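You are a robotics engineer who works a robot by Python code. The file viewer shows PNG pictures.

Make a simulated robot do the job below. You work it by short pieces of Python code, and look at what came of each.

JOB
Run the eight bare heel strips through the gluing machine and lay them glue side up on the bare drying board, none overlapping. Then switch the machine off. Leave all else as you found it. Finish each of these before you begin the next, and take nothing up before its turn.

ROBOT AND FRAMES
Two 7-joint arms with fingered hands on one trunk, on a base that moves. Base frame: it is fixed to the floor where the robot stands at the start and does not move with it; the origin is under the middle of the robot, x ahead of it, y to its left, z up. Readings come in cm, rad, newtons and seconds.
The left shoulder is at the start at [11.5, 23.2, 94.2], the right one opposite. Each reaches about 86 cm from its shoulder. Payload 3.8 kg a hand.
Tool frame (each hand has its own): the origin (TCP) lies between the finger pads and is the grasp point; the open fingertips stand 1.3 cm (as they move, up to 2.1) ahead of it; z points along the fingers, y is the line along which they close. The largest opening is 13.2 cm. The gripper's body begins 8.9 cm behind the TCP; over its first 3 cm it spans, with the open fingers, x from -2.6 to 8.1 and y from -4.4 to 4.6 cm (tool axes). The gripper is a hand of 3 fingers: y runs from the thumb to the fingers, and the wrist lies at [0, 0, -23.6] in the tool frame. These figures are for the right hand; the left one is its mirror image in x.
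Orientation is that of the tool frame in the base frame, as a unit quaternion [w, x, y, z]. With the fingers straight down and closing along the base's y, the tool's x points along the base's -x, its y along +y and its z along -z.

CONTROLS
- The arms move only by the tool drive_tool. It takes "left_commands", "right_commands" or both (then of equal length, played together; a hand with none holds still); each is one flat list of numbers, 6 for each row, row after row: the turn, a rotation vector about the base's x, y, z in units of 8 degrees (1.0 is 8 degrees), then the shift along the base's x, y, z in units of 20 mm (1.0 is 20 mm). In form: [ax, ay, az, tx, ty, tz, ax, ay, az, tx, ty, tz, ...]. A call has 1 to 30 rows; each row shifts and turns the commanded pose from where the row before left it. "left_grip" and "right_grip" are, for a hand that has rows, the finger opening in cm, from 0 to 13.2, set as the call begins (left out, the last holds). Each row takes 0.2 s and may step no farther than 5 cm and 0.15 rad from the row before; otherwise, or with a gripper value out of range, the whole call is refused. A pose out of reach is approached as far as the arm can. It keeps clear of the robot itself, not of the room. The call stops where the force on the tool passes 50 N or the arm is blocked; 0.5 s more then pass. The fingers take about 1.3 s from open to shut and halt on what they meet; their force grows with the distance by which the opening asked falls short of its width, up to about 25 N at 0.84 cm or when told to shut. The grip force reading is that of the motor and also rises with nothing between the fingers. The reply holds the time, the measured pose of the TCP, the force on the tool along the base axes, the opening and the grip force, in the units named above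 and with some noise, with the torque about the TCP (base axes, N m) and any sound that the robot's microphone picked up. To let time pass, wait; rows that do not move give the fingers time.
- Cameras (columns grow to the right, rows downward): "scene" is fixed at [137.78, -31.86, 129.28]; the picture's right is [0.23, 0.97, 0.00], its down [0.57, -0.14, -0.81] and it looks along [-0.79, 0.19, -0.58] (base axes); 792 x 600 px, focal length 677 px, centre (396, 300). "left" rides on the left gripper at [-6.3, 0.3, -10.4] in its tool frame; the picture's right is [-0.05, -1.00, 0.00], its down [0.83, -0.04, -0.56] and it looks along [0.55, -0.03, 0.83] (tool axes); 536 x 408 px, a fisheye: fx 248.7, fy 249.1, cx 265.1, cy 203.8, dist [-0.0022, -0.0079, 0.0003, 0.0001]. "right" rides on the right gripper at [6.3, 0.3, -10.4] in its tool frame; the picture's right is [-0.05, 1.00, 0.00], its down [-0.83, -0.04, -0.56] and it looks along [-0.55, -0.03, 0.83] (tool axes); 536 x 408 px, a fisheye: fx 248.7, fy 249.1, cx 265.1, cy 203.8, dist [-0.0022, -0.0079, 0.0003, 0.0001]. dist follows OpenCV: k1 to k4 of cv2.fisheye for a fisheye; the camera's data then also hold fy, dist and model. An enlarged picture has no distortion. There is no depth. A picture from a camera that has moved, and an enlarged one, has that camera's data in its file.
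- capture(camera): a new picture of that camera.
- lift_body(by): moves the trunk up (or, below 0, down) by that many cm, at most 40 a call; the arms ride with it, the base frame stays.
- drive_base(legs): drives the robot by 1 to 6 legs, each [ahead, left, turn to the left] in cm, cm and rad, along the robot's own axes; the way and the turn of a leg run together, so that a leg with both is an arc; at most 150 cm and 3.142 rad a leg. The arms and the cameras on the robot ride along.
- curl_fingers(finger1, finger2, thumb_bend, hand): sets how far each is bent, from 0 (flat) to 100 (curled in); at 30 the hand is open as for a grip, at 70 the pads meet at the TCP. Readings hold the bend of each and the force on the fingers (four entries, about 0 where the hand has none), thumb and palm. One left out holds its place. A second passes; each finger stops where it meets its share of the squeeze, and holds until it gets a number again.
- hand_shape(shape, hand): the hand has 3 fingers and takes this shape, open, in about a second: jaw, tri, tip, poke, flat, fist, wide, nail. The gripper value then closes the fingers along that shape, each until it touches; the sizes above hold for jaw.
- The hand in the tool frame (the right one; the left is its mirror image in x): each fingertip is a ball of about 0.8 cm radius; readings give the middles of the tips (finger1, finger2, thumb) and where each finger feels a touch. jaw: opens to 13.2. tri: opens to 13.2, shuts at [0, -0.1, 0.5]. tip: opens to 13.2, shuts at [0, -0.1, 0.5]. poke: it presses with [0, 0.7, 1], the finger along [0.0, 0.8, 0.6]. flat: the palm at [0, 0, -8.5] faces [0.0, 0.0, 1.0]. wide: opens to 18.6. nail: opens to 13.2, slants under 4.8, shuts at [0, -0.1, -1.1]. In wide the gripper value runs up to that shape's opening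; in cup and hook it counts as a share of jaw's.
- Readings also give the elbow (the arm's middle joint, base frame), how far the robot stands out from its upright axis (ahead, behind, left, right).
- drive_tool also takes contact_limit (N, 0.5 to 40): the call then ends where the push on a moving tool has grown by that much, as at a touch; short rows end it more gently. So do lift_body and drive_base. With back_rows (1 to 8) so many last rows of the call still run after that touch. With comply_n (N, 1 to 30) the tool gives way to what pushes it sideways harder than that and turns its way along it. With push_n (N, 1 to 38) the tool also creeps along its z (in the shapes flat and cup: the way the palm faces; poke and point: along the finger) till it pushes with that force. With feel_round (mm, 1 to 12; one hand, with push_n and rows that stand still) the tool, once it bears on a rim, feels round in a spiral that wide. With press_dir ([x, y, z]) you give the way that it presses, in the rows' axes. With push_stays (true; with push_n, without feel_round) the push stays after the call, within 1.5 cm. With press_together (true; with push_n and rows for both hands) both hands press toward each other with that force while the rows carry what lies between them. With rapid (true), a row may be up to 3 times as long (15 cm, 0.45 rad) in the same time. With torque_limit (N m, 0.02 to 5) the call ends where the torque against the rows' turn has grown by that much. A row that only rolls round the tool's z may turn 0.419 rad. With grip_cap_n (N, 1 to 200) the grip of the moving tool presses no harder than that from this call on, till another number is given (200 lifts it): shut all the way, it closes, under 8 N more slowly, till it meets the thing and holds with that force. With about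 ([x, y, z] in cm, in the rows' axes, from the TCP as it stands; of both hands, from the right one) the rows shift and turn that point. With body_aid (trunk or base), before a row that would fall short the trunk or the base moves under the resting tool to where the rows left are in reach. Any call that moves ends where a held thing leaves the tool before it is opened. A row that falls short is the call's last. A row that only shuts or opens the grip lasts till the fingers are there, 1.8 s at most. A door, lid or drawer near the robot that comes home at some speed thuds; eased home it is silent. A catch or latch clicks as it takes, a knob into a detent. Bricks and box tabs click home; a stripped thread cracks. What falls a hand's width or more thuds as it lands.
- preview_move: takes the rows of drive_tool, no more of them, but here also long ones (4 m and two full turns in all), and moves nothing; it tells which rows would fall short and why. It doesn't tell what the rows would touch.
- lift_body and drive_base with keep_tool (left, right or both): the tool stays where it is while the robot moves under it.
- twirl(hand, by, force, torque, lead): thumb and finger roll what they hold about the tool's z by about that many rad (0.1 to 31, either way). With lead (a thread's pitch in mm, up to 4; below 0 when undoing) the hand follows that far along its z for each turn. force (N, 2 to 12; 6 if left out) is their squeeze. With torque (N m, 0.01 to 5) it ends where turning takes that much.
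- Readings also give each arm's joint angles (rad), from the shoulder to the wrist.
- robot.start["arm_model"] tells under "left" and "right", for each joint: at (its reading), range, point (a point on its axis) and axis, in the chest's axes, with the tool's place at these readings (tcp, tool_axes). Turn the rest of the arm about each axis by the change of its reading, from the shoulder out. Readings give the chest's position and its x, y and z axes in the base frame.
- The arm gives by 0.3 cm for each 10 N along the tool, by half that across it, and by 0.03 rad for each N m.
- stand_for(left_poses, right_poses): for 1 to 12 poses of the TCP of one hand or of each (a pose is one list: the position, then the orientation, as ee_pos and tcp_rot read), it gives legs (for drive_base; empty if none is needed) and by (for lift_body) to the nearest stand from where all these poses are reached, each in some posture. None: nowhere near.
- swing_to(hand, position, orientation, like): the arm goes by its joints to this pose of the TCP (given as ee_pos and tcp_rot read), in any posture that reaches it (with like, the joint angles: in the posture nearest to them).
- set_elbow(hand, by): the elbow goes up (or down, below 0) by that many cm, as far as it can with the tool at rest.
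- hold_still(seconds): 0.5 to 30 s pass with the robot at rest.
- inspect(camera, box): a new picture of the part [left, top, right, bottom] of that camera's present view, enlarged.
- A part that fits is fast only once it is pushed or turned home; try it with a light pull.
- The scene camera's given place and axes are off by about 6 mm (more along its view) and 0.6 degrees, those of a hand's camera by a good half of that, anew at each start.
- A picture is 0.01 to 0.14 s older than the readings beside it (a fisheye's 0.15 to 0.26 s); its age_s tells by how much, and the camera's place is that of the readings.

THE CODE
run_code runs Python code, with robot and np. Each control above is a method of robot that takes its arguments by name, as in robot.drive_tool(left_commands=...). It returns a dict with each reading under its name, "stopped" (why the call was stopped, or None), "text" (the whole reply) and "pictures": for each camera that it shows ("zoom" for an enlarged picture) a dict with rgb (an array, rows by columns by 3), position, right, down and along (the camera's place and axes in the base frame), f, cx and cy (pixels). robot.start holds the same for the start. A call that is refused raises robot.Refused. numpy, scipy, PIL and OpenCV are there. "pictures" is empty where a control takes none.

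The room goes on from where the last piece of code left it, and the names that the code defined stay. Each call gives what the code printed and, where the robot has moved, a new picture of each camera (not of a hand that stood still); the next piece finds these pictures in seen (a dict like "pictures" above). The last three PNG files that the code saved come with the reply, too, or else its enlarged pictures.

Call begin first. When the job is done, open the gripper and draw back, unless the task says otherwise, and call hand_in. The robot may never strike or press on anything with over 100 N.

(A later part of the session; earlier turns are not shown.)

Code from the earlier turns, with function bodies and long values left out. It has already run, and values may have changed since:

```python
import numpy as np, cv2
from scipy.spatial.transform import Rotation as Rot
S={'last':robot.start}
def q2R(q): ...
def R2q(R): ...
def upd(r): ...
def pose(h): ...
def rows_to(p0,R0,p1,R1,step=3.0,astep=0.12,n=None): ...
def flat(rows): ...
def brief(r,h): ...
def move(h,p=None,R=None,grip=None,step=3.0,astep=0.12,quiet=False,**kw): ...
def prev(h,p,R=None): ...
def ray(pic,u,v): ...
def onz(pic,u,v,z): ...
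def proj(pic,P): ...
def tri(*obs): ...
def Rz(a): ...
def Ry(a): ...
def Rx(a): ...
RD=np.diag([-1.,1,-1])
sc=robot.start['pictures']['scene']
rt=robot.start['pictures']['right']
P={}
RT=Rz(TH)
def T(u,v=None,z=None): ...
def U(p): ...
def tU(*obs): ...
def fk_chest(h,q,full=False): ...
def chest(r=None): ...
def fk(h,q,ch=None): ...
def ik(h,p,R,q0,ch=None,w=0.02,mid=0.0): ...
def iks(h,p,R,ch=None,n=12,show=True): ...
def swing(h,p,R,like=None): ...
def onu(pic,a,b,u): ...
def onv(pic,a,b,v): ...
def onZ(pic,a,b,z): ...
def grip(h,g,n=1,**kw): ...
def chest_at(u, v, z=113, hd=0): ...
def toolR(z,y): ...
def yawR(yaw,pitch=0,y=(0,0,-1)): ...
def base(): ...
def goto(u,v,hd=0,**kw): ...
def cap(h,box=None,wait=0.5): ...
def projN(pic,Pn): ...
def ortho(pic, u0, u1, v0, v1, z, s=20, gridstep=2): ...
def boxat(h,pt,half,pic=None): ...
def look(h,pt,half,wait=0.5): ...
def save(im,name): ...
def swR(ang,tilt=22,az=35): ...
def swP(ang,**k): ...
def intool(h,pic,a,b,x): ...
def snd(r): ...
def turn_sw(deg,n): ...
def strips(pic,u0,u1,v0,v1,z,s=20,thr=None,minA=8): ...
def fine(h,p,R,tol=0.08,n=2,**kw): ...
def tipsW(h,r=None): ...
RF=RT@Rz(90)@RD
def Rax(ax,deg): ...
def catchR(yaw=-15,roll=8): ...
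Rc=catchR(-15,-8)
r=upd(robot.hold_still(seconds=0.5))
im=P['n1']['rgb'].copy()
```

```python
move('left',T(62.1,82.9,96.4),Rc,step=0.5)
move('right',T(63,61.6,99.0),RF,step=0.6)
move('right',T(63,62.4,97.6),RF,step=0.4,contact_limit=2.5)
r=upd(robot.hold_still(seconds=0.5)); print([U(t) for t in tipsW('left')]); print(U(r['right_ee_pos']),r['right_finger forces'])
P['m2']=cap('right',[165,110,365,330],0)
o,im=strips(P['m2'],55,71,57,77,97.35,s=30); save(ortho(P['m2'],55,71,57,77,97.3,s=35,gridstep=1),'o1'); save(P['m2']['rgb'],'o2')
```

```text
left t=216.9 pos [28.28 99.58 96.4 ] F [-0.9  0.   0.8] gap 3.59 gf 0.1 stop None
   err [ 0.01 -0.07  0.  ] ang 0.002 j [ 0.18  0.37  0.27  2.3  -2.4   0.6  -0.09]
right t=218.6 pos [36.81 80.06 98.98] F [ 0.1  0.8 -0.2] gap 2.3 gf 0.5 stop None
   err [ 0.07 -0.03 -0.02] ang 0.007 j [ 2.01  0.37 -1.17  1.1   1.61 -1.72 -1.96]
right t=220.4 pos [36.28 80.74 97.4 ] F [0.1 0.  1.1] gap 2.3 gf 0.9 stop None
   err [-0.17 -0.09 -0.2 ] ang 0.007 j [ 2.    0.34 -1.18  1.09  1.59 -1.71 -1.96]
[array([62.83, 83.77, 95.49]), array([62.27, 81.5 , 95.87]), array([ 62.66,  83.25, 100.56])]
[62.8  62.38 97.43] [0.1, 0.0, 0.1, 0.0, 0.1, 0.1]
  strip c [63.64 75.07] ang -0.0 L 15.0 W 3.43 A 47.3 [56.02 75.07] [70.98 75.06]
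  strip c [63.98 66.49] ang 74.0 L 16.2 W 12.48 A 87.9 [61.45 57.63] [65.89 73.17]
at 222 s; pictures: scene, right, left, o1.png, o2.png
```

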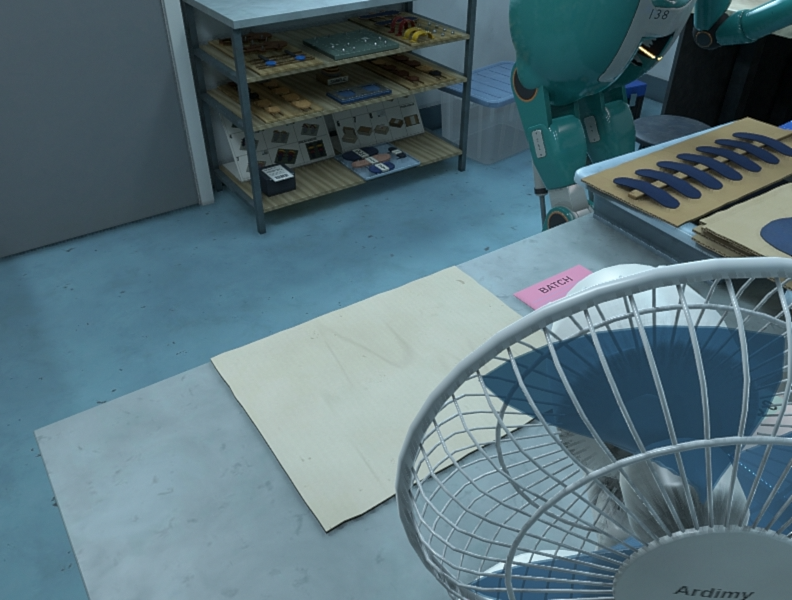

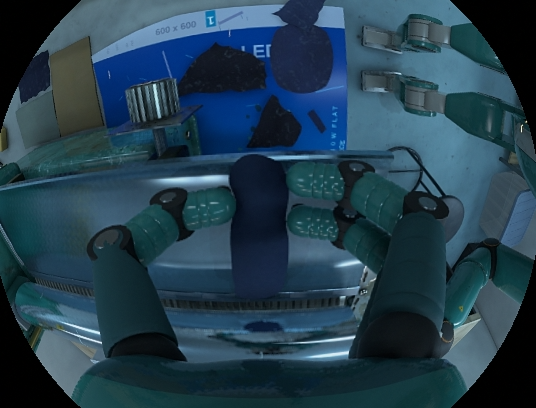

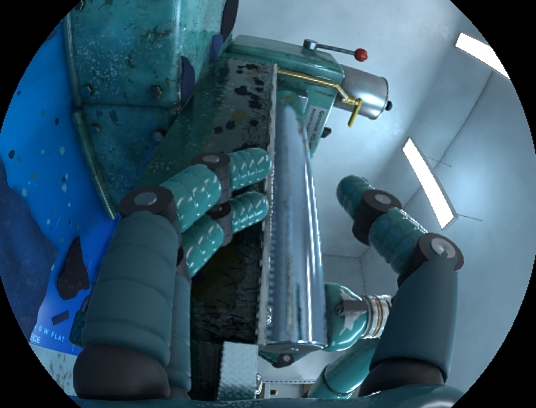

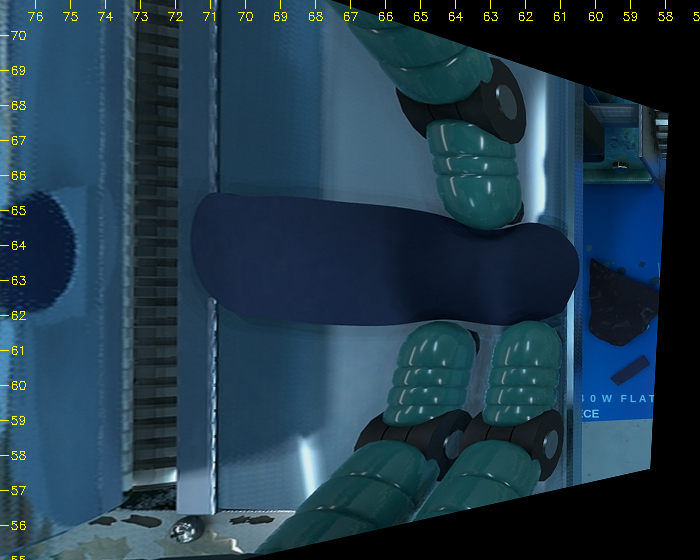

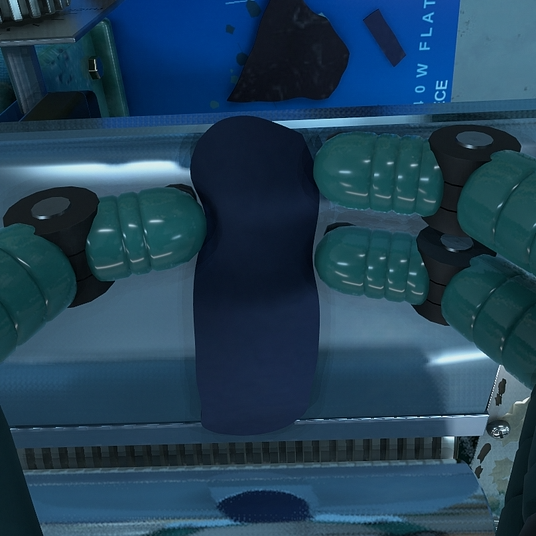

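```python
RF1=RT@Rz(92.5)@RD
move('right',T(62.7,63.1,97.05),RF1,step=0.25,contact_limit=2.5)
r=upd(robot.hold_still(seconds=0.5)); print(U(r['right_ee_pos']),r['right_finger forces']); snd(r)
P['m2']=cap('right',[165,110,365,330],0)
save(ortho(P['m2'],55,71,57,77,97.3,s=35,gridstep=1),'o1'); save(P['m2']['rgb'],'o2')
```

```text
right t=225.3 pos [36.17 81.36 97.12] F [0.7 0.3 0.2] gap 2.3 gf 0.8 stop None
   err [ 0.25 -0.02  0.07] ang 0.007 j [ 1.99  0.32 -1.18  1.07  1.58 -1.7  -2.01]
[62.91 62.99 97.11] [0.1, 0.1, 0.0, 0.1, 0.0, 0.0]
at 227 s; pictures: scene, right, o1.png, o2.png
```

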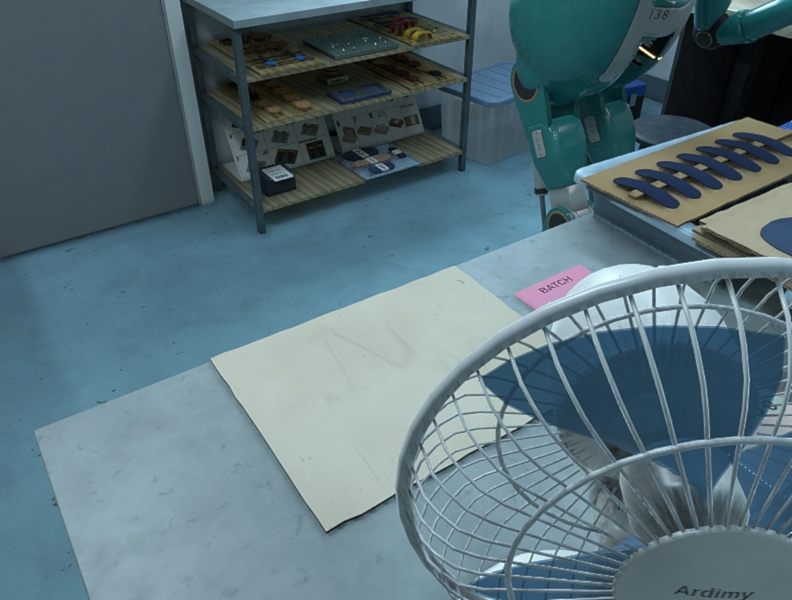

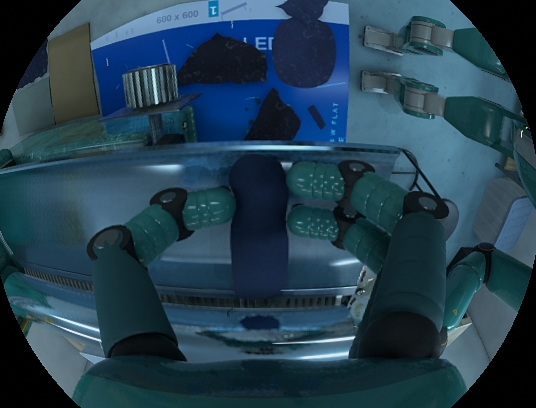

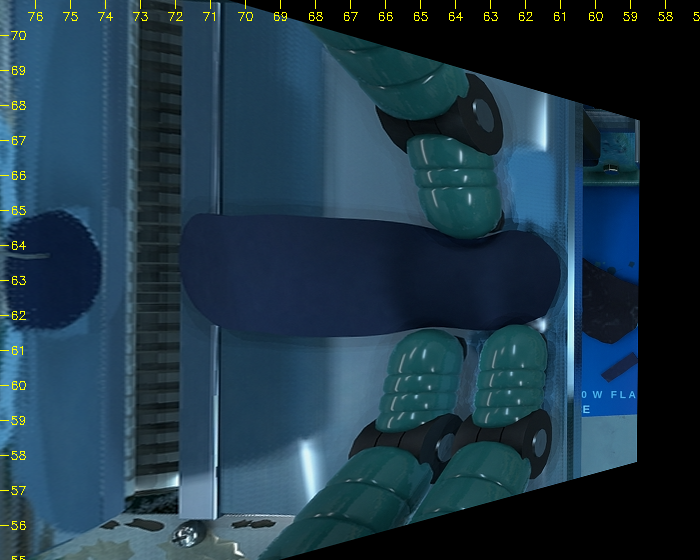

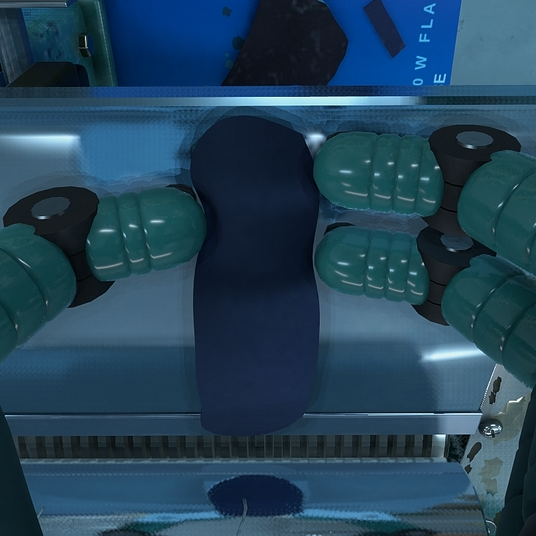

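```python
move('left',T(62.5,82.9,96.4),Rc,step=0.5)
bxl=[int(b) for b in boxat('left',T(63,81,97),75)]
d=T(0,0.5,0)/2
r=upd(robot.drive_tool(right_commands=[0,0,0,float(d[0]),float(d[1]),0]*6)); r1=r
r=upd(robot.drive_tool(right_commands=[0.]*6,right_grip=4.0))
fr=[robot.inspect(camera='left',box=bxl)['pictures']['zoom'] for i in range(3)]
brief(r1,'right'); snd(r1); brief(r,'right'); snd(r)
save(np.hstack([np.rot90(f['rgb'],1) for f in fr]),'o1')
```

```text
left t=229.5 pos [28.83 99.9  96.33] F [0.  0.4 0.1] gap 3.59 gf 0.0 stop None
   err [ 0.19  0.11 -0.07] ang 0.002 j [ 0.18  0.37  0.26  2.28 -2.4   0.6  -0.09]
right t=232.3 pos [35.06 84.3  97.14] F [-0.9 -0.5  0.9] gap 2.41 gf 0.1 stop stopped in row 6 (right hand): the held thing left the tool; the commanded pose is now the measured one
right t=233.6 pos [35.04 84.3  97.13] F [-0.7  0.1  0.7] gap 3.84 gf 0.1 stop None
at 235 s; pictures: scene, right, left, o1.png
```

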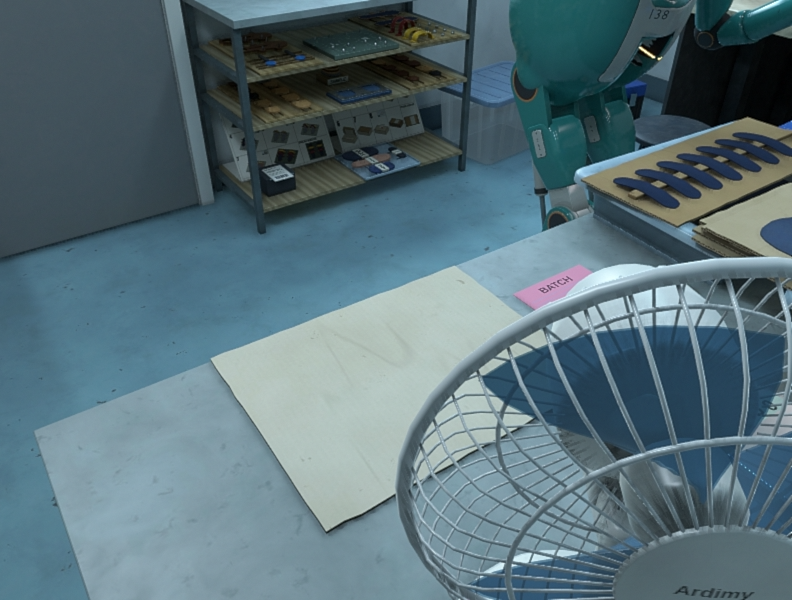

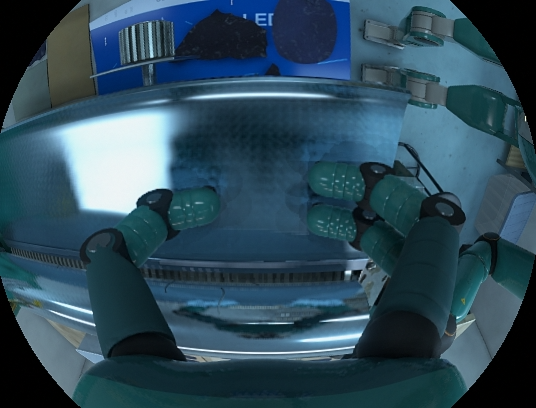

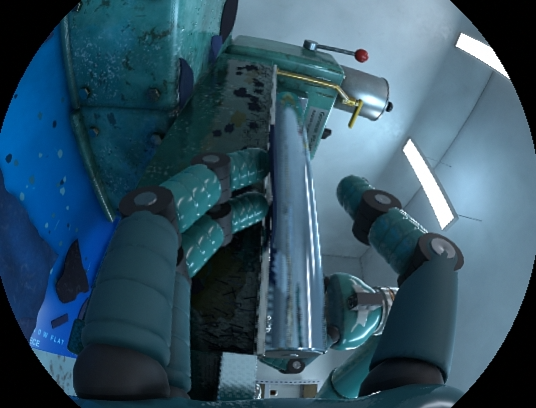

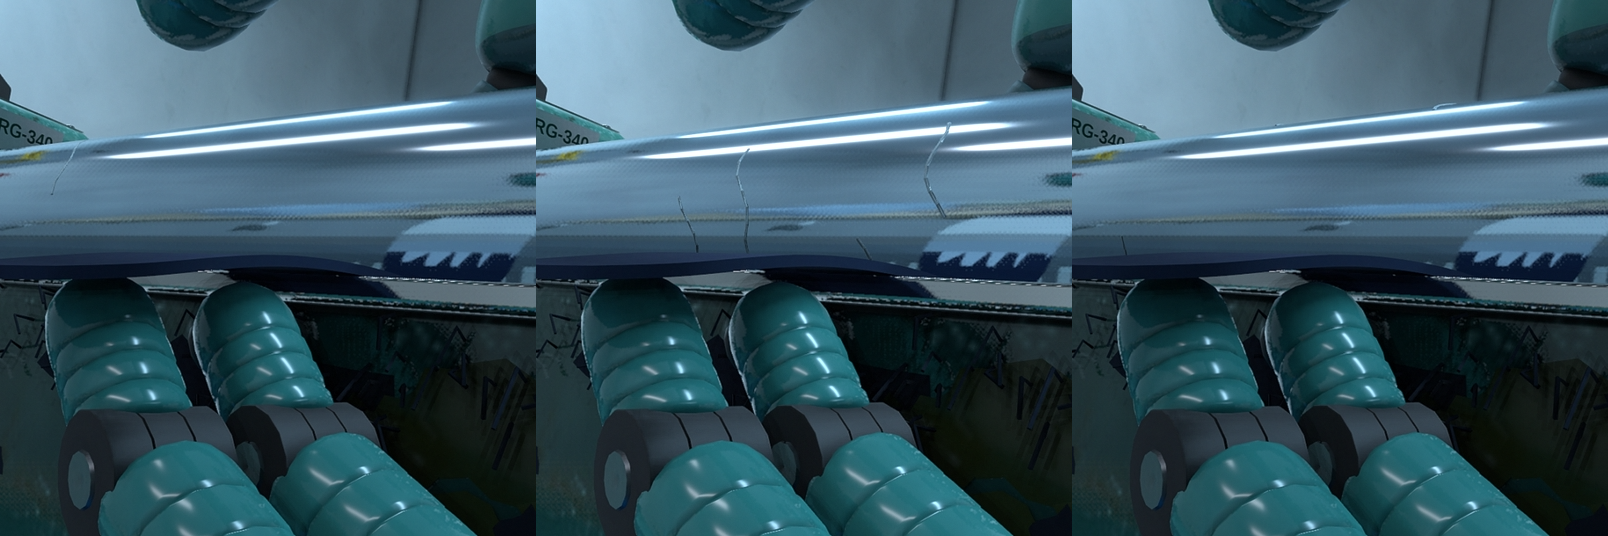

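```python
move('right',T(62,64,102),RF,step=1.5)
r=prev('right',T(60,70,109),RF)
move('right',T(60,70,109),RF,step=2,grip=9)
P['n2']=look('right',T(63,82,97),50)
save(ortho(P['n2'],55,71,74,90,97.1,s=35,gridstep=1),'o1'); save(P['n2']['rgb'],'o2')
```

```text
right t=238.7 pos [ 34.94  82.03 101.85] F [-0.2 -0.2 -0.1] gap 3.84 gf 0.1 stop None
   err [-0.01  0.06 -0.15] ang 0.007 j [ 2.07  0.3  -1.13  1.02  1.61 -1.78 -1.96]
every row is in reach
right fingertips at the last pose, as now bent (base frame): [[28.7, 84.6, 110.2], [27.9, 86.8, 110.2], [33.7, 87.8, 110.4]]
right t=240.8 pos [ 30.89  86.71 109.1 ] F [-0.5  0.1  1. ] gap 8.77 gf 0.1 stop None
   err [-0.04 -0.14  0.1 ] ang 0.004 j [ 2.28  0.09 -1.07  0.65  1.62 -1.86 -2.06]
at 243 s; pictures: scene, right, o1.png, o2.png
```

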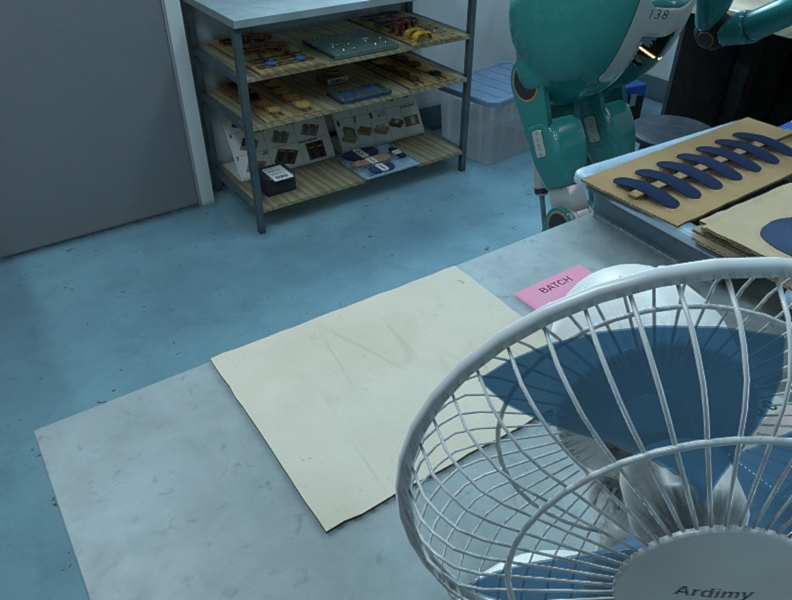

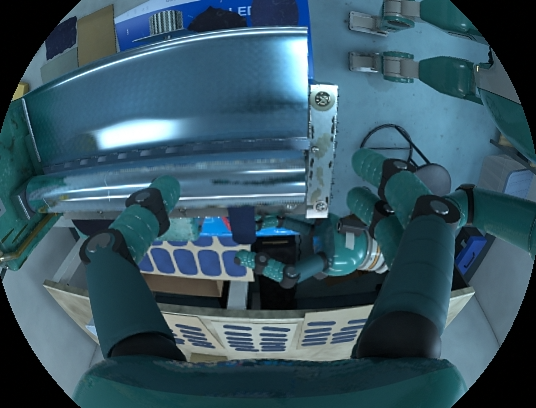

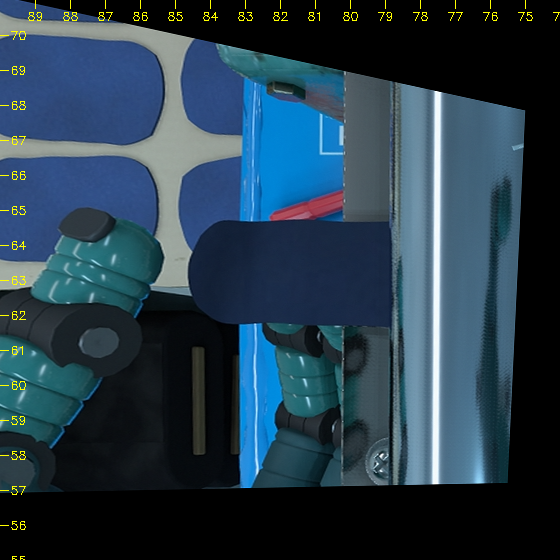

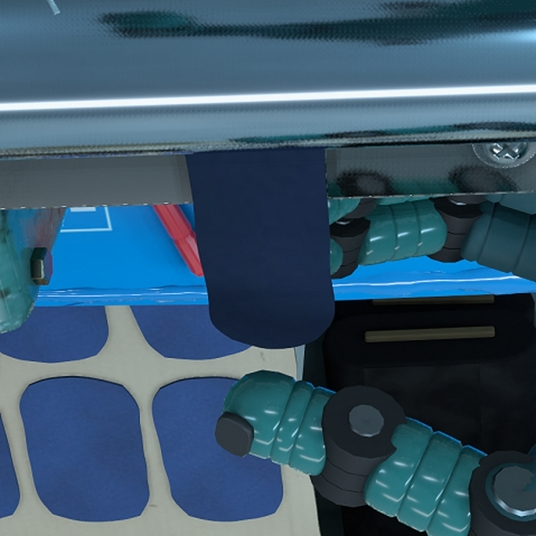

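```python
Rc2=catchR(-15,-4)
move('left',T(62.4,82.7,96.8),Rc2,step=0.3)
fr=[]
for tb in [64,69,71]:
    r=upd(robot.curl_fingers(thumb_bend=tb,hand='left')); print(r['left_fingertips'],r['left_bend'],r['left_finger forces'],r['left_grip_force']); snd(r)
    fr.append(robot.inspect(camera='left',box=bxl)['pictures']['zoom'])
save(np.hstack([np.rot90(f['rgb'],1) for f in fr]),'o1')
P['n3']=look('right',T(63,82,97),50,0); save(P['n3']['rgb'],'o2')
```

```text
left t=245.6 pos [28.54 99.49 96.84] F [-0.6  0.8 -0.2] gap 3.59 gf 0.2 stop None
   err [-0.08 -0.08  0.04] ang 0.005 j [ 0.18  0.38  0.25  2.29 -2.43  0.59 -0.12]
[[-1.21, 0.78, 0.47], [1.16, 0.73, 0.51], [0.0, -1.89, 0.31]] [70.0, 70.0, 64.0] [0.0, 0.0, 0.1, 0.0, 0.0, 0.0] 0.1
[[-1.21, 0.78, 0.47], [1.16, 0.73, 0.51], [0.04, -1.11, 0.42]] [70.0, 70.0, 69.0] [0.0, 0.0, 0.0, 0.0, 0.0, 0.0] 0.0
[[-1.21, 0.78, 0.47], [1.16, 0.73, 0.51], [-0.06, -0.83, 0.43]] [70.0, 70.0, 71.0] [0.0, 0.0, 0.0, 0.0, 0.0, 0.1] 0.1
at 253 s; pictures: scene, left, o1.png, o2.png
```

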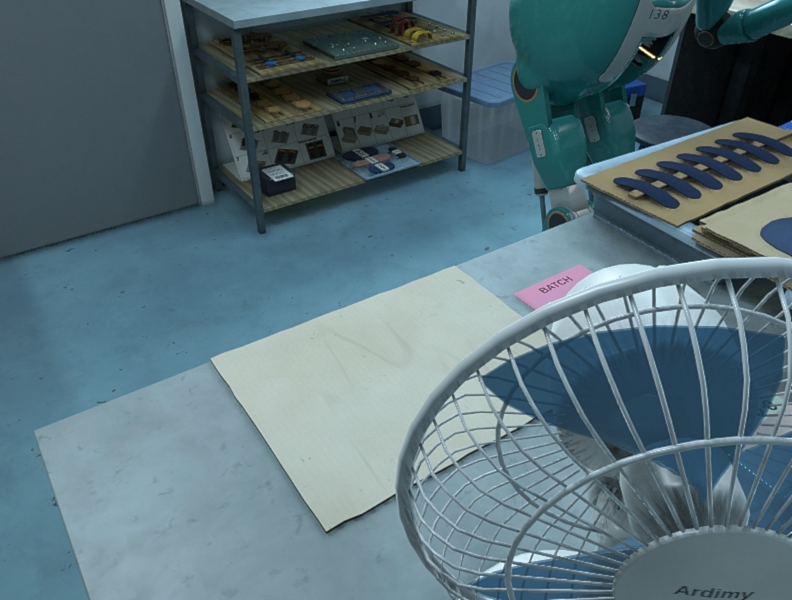

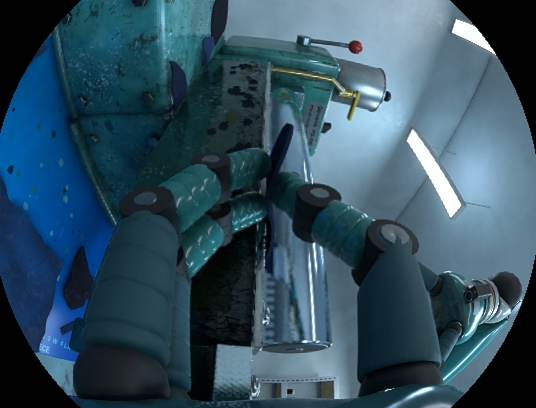

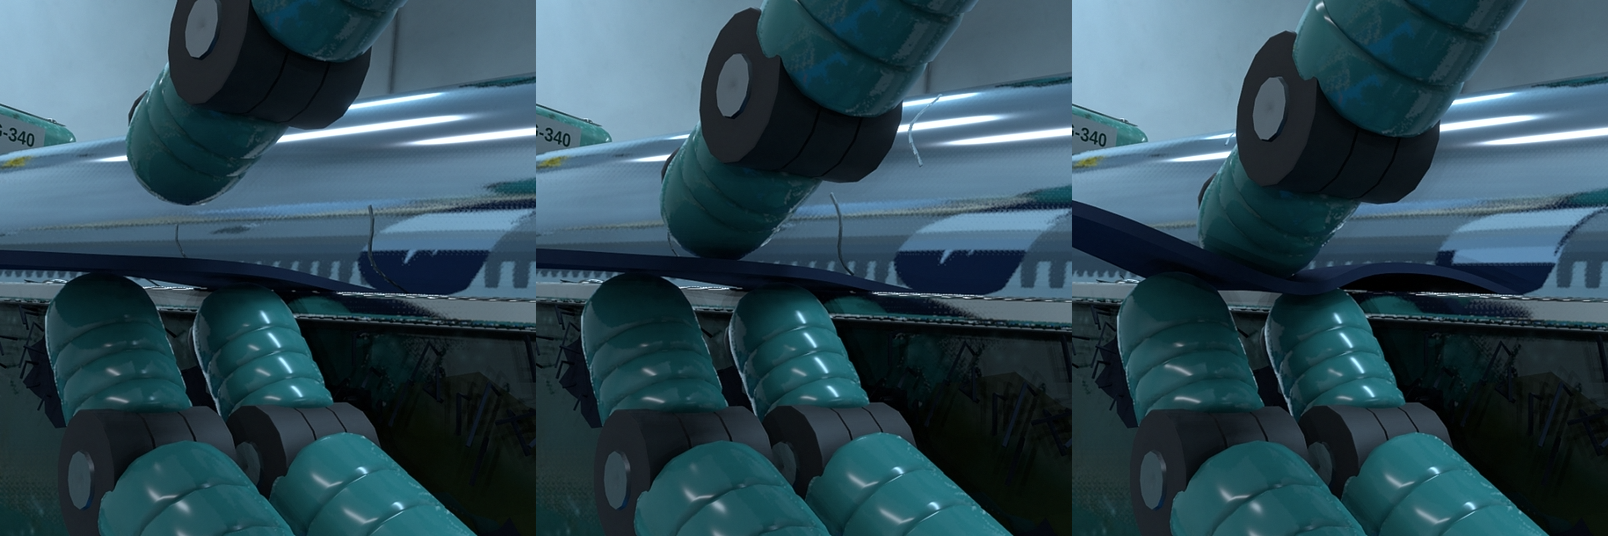

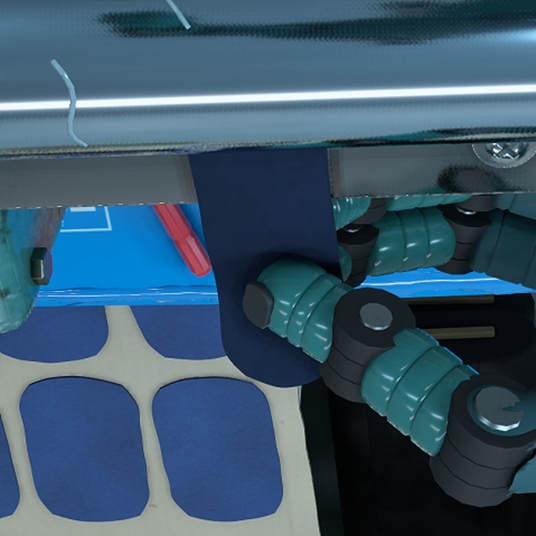

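```python
fr=[]
for tb in [72.5,74]:
    r=upd(robot.curl_fingers(thumb_bend=tb,hand='left')); print(r['left_fingertips'],r['left_bend'],r['left_finger forces'],r['left_grip_force']); snd(r)
    fr.append(robot.inspect(camera='left',box=[170,110,370,290])['pictures']['zoom'])
    if r['left_finger forces'][4]>0.8: break
save(np.hstack([np.rot90(f['rgb'],1) for f in fr]),'o1')
P['n3']=look('right',T(63,82,97),50,0); save(P['n3']['rgb'],'o2')
```

```text
[[-1.21, 0.78, 0.47], [1.16, 0.73, 0.51], [-0.01, -0.65, 0.27]] [70.0, 70.0, 71.0] [0.0, 0.1, 0.0, 0.0, 0.1, 0.0] 0.0
[[-1.21, 0.92, 0.47], [1.26, 0.87, 0.56], [0.04, -0.41, 0.26]] [70.0, 70.0, 72.0] [0.1, 0.0, 0.0, 0.1, 0.1, 0.0] 0.0
at 259 s; pictures: scene, o1.png, o2.png
```

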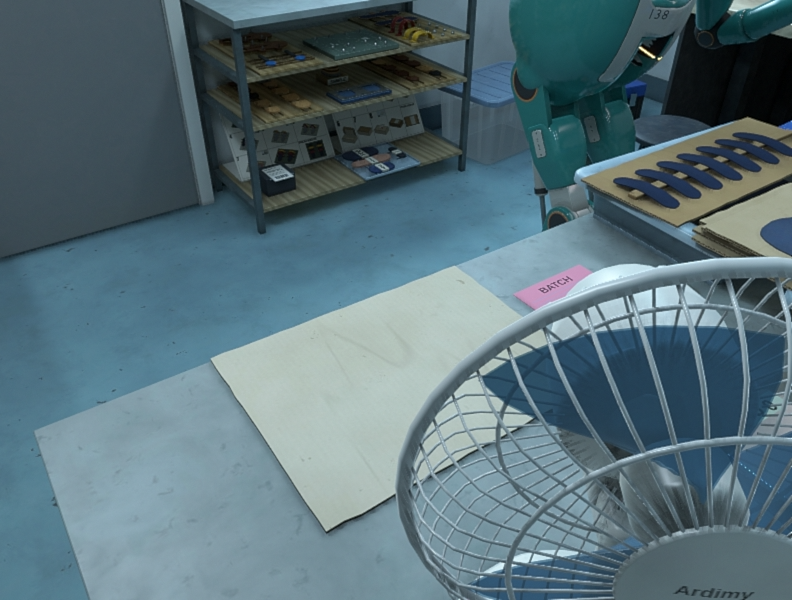

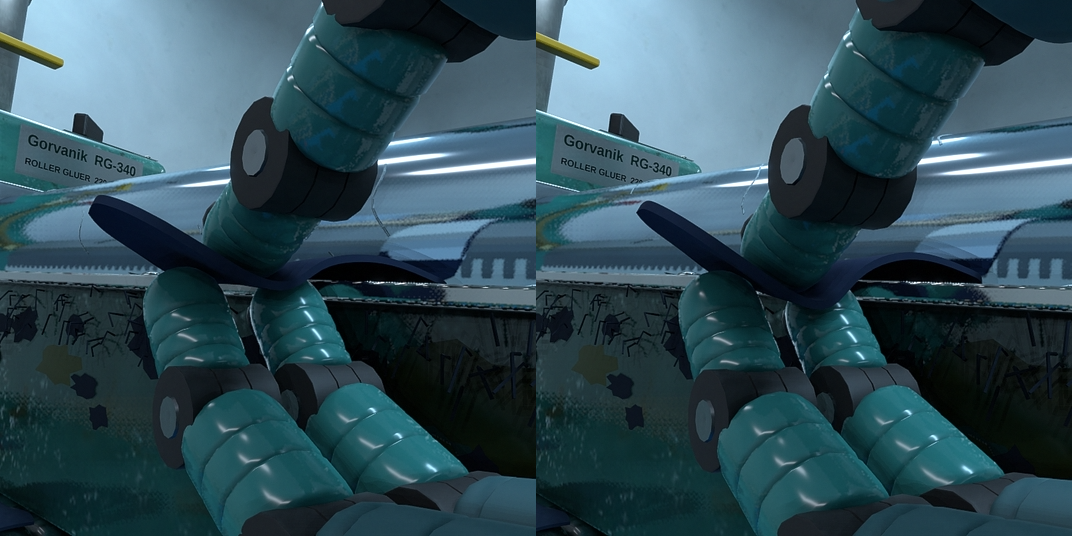

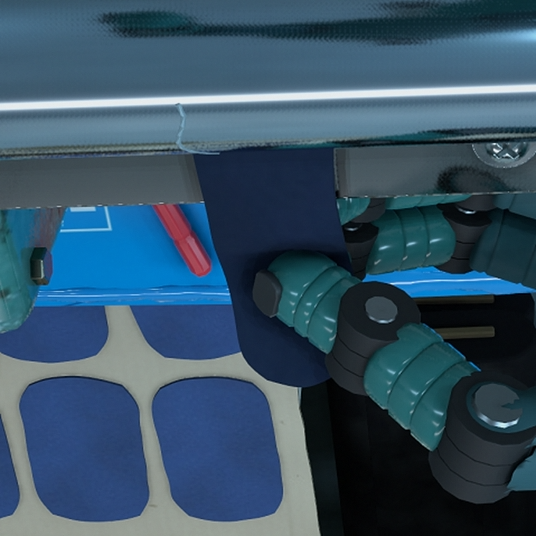

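```python
r=move('left',T(62.4,85.7,97.1),Rc2,step=0.4); snd(r)
P['n4']=look('right',T(63,84,97),50,0.5); save(P['n4']['rgb'],'o2')
save(np.ascontiguousarray(np.rot90(cap('left',[150,90,390,330],0)['rgb'],1)),'o1')
```

```text
left t=263.5 pos [ 27.44 102.44  97.03] F [-0.6 -0.7 -0.1] gap 0.27 gf 0.0 stop None
   err [-0.1   0.07 -0.07] ang 0.004 j [ 0.15  0.48  0.31  2.26 -2.3   0.56 -0.14]
at 266 s; pictures: scene, left, o2.png, o1.png
```

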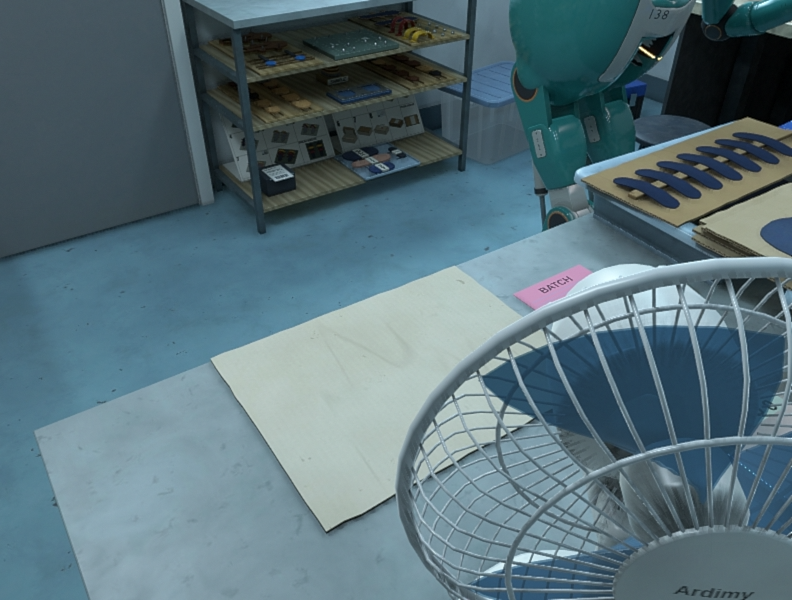

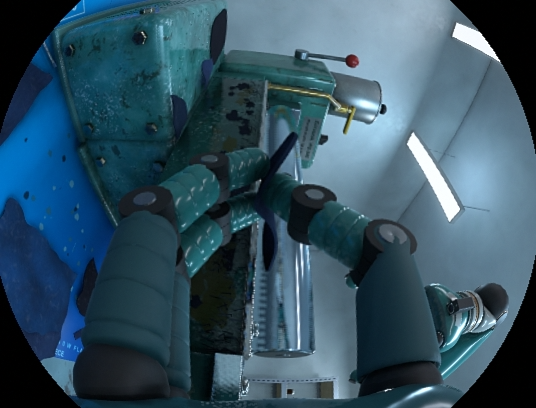

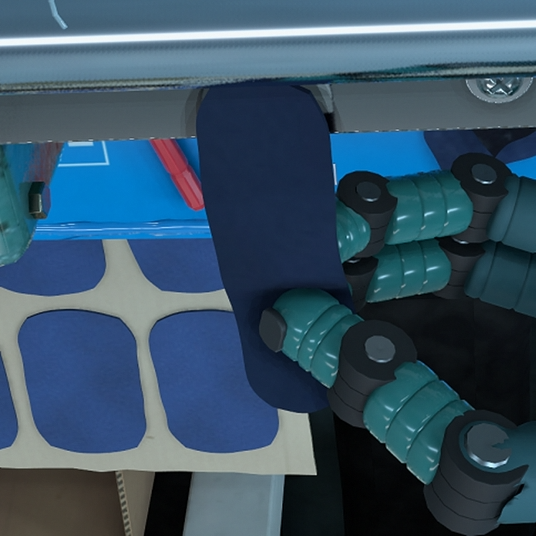

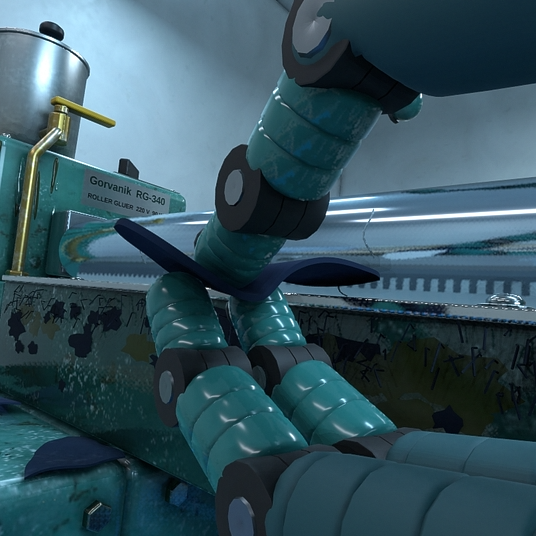

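```python
move('right',T(58,58,110),RT@Rz(75)@RD,step=2)
r=move('left',T(62.4,91,99),Rc2,step=0.8); snd(r)
r=move('left',T(62.4,91,105),yawR(-15),step=1); snd(r)
p,R=pose('left')
for sgn in (1,-1):
    print(sgn,'camera dir mid-way',U(R@Rz(sgn*90)@np.array([-1,0,0])))
ax=R[:,2]
rows=[list(ax*(-6)/8)+[0,0,0]]*30
print(robot.preview_move(left_commands=flat(rows))['text'])
```

```text
right t=270.2 pos [ 33.27  74.94 110.11] F [0.  0.7 0.3] gap 8.92 gf 0.0 stop None
   err [-0.09  0.01  0.11] ang 0.008 j [ 2.23  0.57 -1.19  1.32  1.87 -1.81 -1.58]
left t=272.2 pos [ 25.65 107.4   98.77] F [ 0.2 -0.3 -1. ] gap 0.27 gf 0.1 stop None
   err [ 0.01  0.08 -0.23] ang 0.004 j [ 0.1   0.67  0.39  2.18 -2.09  0.47 -0.16]
left t=274.4 pos [ 25.59 107.29 104.97] F [ 0.9  0.2 -0.5] gap 0.28 gf 0.0 stop None
   err [-0.05 -0.03 -0.03] ang 0.004 j [ 0.18  0.73  0.49  2.26 -2.14  0.64 -0.05]
1 camera dir mid-way [0. 0. 1.]
-1 camera dir mid-way [-0. -0. -1.]
every row is in reach
left fingertips at the last pose, as now bent (base frame): [[26.3, 106.2, 105.9], [26.0, 108.6, 105.9], [25.9, 107.3, 104.6]]
at 275 s; pictures: scene, right, left
```

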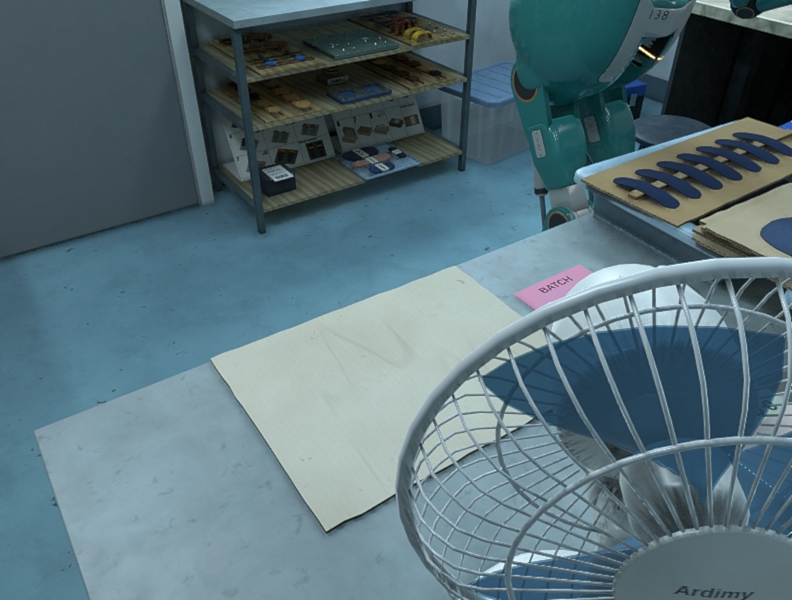

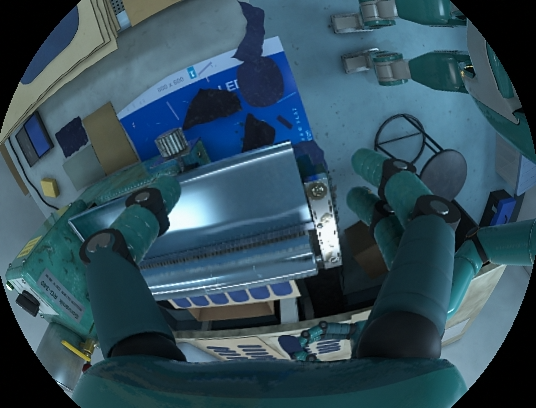

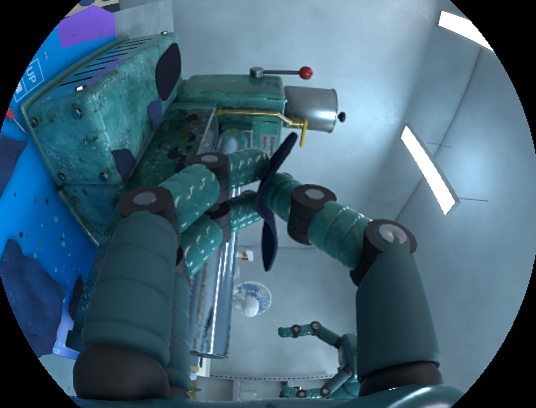

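```python
print('shelf foot',onZ(P['cr'],64,145,0),onZ(rt,157,198,0),'shelf front',onZ(P['cr'],35,55,10),onZ(rt,55,40,10))
def layR(pitch=45,yaw=0): return yawR(yaw,pitch,y=(0,0,1))
def path_rows(h,wps,step=2.0,astep=0.1):
    p0,R0=pose(h); rows=[]
    for p,R in wps:
        rows+=rows_to(p0,R0,np.array(p),R,step,astep); p0,R0=np.array(p),R
    return rows
def prevpath(h,wps):
    p0,R0=pose(h); rows=[]
    for p,R in wps:
        rows+=rows_to(p0,R0,np.array(p),R,n=max(1,30//len(wps))); p0,R0=np.array(p),R
    print(robot.preview_move(**{h+'_commands':flat(rows)})['text'])
Rup=RT@Rz(-15)@Ry(-90)@RD
wps=[(T(62.4,91,109),Rup),(T(62.4,88,110),RT@Rz(-15)@Ry(-45)@RD),(T(62.4,88,110),layR(45,-15))]
prevpath('left',wps)
q=S['last']['left_joint angles']
for p,R in wps:
    q,e,m=ik('left',p,R,q,mid=0.3,w=0.05); print(q,e,m,U(fk('left',q)[2][3]))
```

```text
shelf foot [  58.28 -114.2     0.  ] [  56.89 -111.39    0.  ] shelf front [  -6.61 -112.04   10.  ] [ -41.92 -108.54   10.  ]
every row is in reach
left fingertips at the last pose, as now bent (base frame): [[28.0, 103.4, 110.3], [27.7, 105.8, 110.3], [26.7, 104.5, 109.6]]
[ 0.22  0.83  0.53  2.29 -2.18  0.69 -1.46] 0.0049700830576318595 0.22501294740985367 [ 16.29 102.85  91.14]
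[ 0.15  1.92  0.48  2.05 -1.5   0.93 -1.08] 0.0010534892211688084 0.463323550993993 [ 21.09 108.13 123.39]
[ 0.76  1.97 -0.17  2.09 -1.46  0.87 -2.65] 0.006551072198829033 0.3535229164708773 [ 20.7  107.71 124.9 ]
at 277 s; pictures: scene
```

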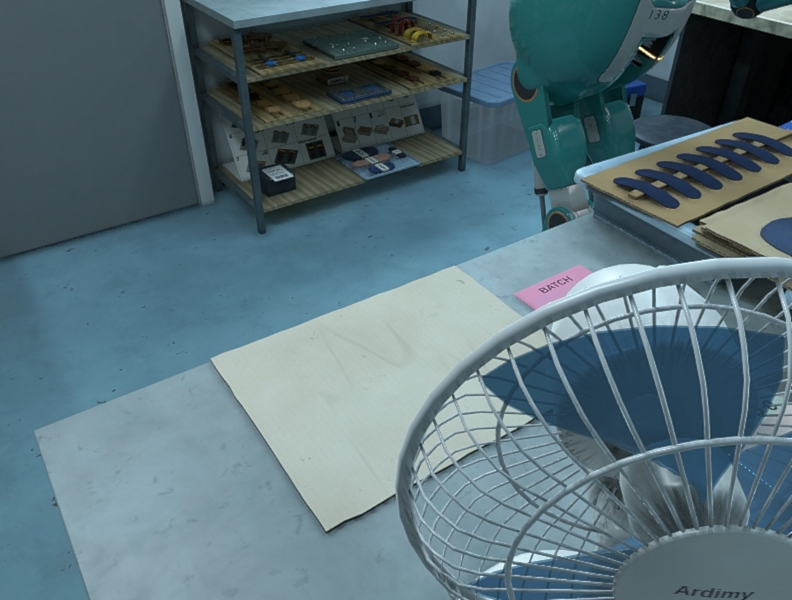

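```python
for p,R in wps:
    r=move('left',p,R,step=1.5,astep=0.09); snd(r)
    if r['stopped']: break
print(U(r['left_elbow']))
move('right',T(66,66,114),RT@Rz(80)@Ry(-20)@RD,step=2)
P['p1']=look('right',T(63,90,110),45)
save(P['p1']['rgb'],'o2')
```

```text
left t=283.4 pos [ 25.72 107.34 109.  ] F [ 1.2  0.7 -0.4] gap 0.28 gf 0.1 stop None
   err [0.08 0.02 0.  ] ang 0.006 j [ 0.    1.17  0.45  2.27 -2.5   0.39 -0.93]
left t=286.1 pos [ 26.61 104.54 109.94] F [-0.2  0.8  0. ] gap 0.28 gf 0.1 stop None
   err [-0.11  0.02 -0.06] ang 0.002 j [-0.08  1.92  0.69  2.04 -1.51  0.92 -1.07]
left t=290.5 pos [ 26.93 104.46 109.94] F [-0.8 -0.2 -0.7] gap 0.28 gf 0.1 stop None
   err [ 0.21 -0.06 -0.06] ang 0.008 j [-0.04  1.93  0.65  2.04 -1.51  0.91 -2.64]
[ 20.9  107.94 123.63]
right t=292.4 pos [ 38.02  85.34 113.95] F [ 0.5  0.1 -0.3] gap 8.92 gf 0.1 stop None
   err [ 0.06  0.07 -0.05] ang 0.004 j [ 2.22  0.39 -1.07  0.85  1.8  -1.62 -1.94]
at 295 s; pictures: scene, right, left, o2.png
```

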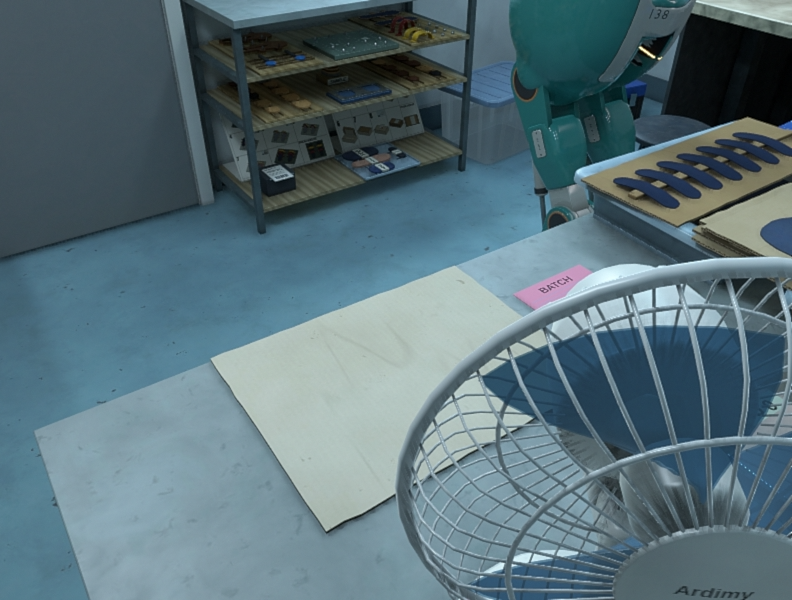

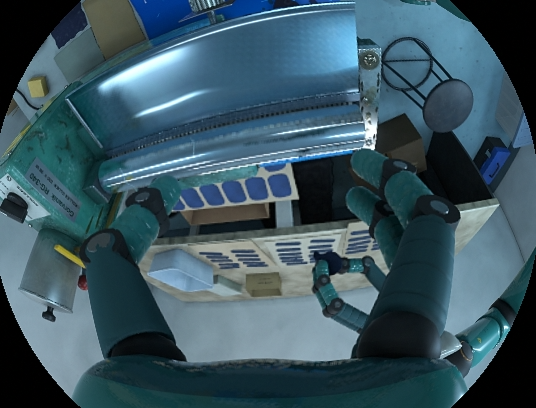

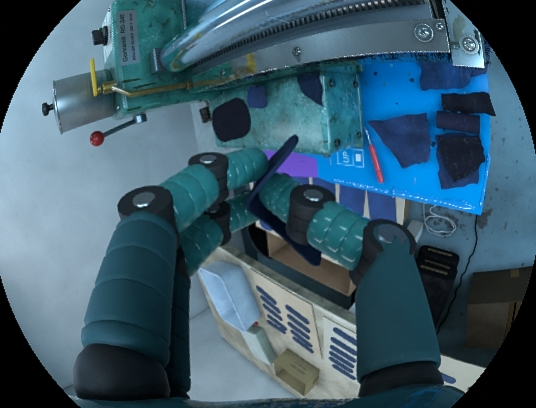

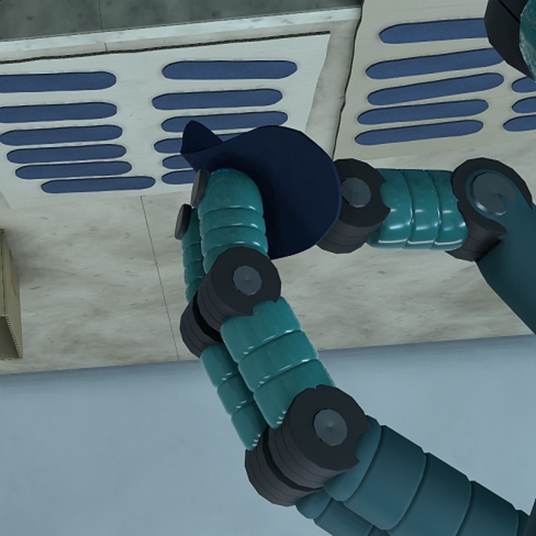

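```python
move('right',T(54,34,112),RT@Rz(30)@Ry(-10)@RD,step=2.5)
move('left',T(62,84,113),layR(45,-15),step=1.5)
print(S['last']['stands out'])
r=goto(13,-44,0); snd(r)
```

```text
right t=299.9 pos [ 38.04  51.   112.12] F [-0.1  0.4  0.5] gap 8.92 gf 0.2 stop None
   err [-0.19 -0.09  0.12] ang 0.008 j [ 2.03  1.38 -1.03  1.97  1.95 -1.74 -0.95]
left t=301.5 pos [ 27.74 100.49 113.28] F [0.5 0.  0.5] gap 0.28 gf 0.0 stop None
   err [-0.04 -0.15  0.28] ang 0.002 j [-0.02  2.04  0.72  2.05 -1.45  0.94 -2.54]
[54.3, 28.0, 60.0, 53.5]
base [ 13.16 -44.15  -0.03] None L [ 64.49 -13.86 113.34] R [ 56.47 -63.94 112.  ]
at 311 s; pictures: scene, right, left
```

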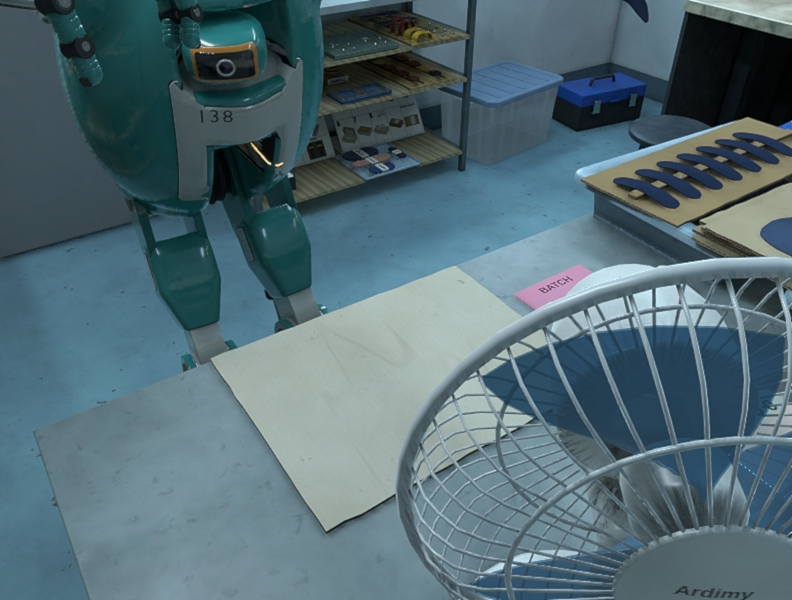

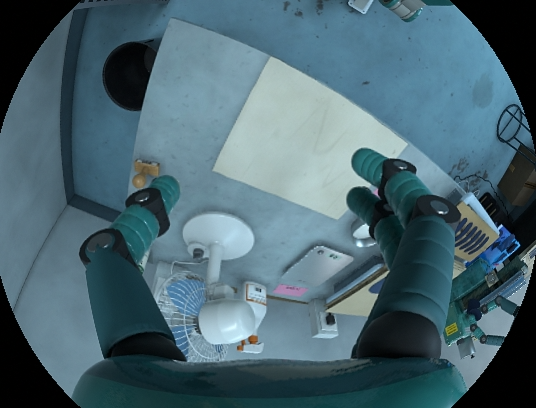

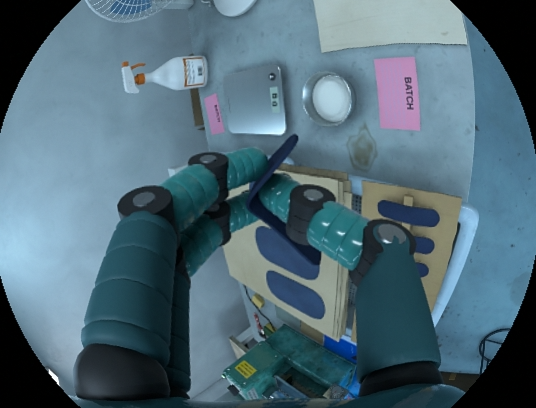

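```python
A=seen['right'];B=seen['left']
print('far-left',tU((A,339,219),(B,322,52)),'near-left',tU((A,409,146),(B,467,44)))
print('near-right',tU((A,271,57),(sc,210,358)),'far-right',tU((A,213,171),(sc,327,531)))
for uv in [(339,219),(409,146),(271,57),(213,171)]: print(onZ(A,*uv,76.7))
move('right',T(52,-68,112),None,step=2.5)
r=prev('left',T(75,-45,88),layR(45,-15))
move('left',T(70,-40,104),layR(45,-15),step=2)
move('left',T(75,-48,88),layR(45,-15),step=1.5)
P['q1']=look('scene',T(75,-46,85),70)
P['q2']=look('right',T(75,-46,86),40,0)
```

```text
far-left (array([ 82.86, -27.64,  76.95]), [0.12, 0.12]) near-left (array([ 55.54, -27.19,  77.47]), [0.43, 0.43])
near-right (array([ 55.31, -62.81,  77.65]), [0.0, 0.0]) far-right (array([ 82.93, -63.03,  76.83]), [0.0, 0.0])
[ 83.19 -27.38  76.7 ]
[ 56.08 -26.55  76.7 ]
[ 55.44 -62.71  76.7 ]
[ 83.02 -63.02  76.7 ]
right t=314.0 pos [ 72.73 -44.78 112.01] F [0.3 0.1 0.2] gap 8.92 gf 0.0 stop None
   err [-0.19  0.07  0.01] ang 0.003 j [ 1.99  1.58 -0.97  2.12  2.04 -1.73 -0.98]
left hand would fall short: row 6, 7, 8, 9, 10 (row 6: joint 2 at its end (1 is at the shoulder); short by 2.0 cm and 0.0 rad; another posture of the arm reaches the last pose; with body_aid the robot looks for a place from which the rows are in reach)
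left fingertips at the last pose, as now bent (base frame): [[87.3, -16.1, 88.3], [87.0, -13.7, 88.3], [85.9, -15.1, 87.7]]
left t=318.3 pos [ 75.69  -6.2  106.43] F [-0.5 -0.3  0. ] gap 0.28 gf 0.0 stop None
   err [-4.    6.06  2.43] ang 0.007 j [-0.93  2.56  1.54  1.99 -1.94  1.03 -1.92]
left t=319.5 pos [ 75.85  -6.08 106.28] F [-1.   0.   0.7] gap 0.28 gf 0.1 stop None
   err [-11.37  11.85  18.28] ang 0.006 j [-0.93  2.56  1.54  1.99 -1.94  1.03 -1.92]
at 323 s; pictures: scene, right, left, 316_zoom.png, 318_zoom.png
```

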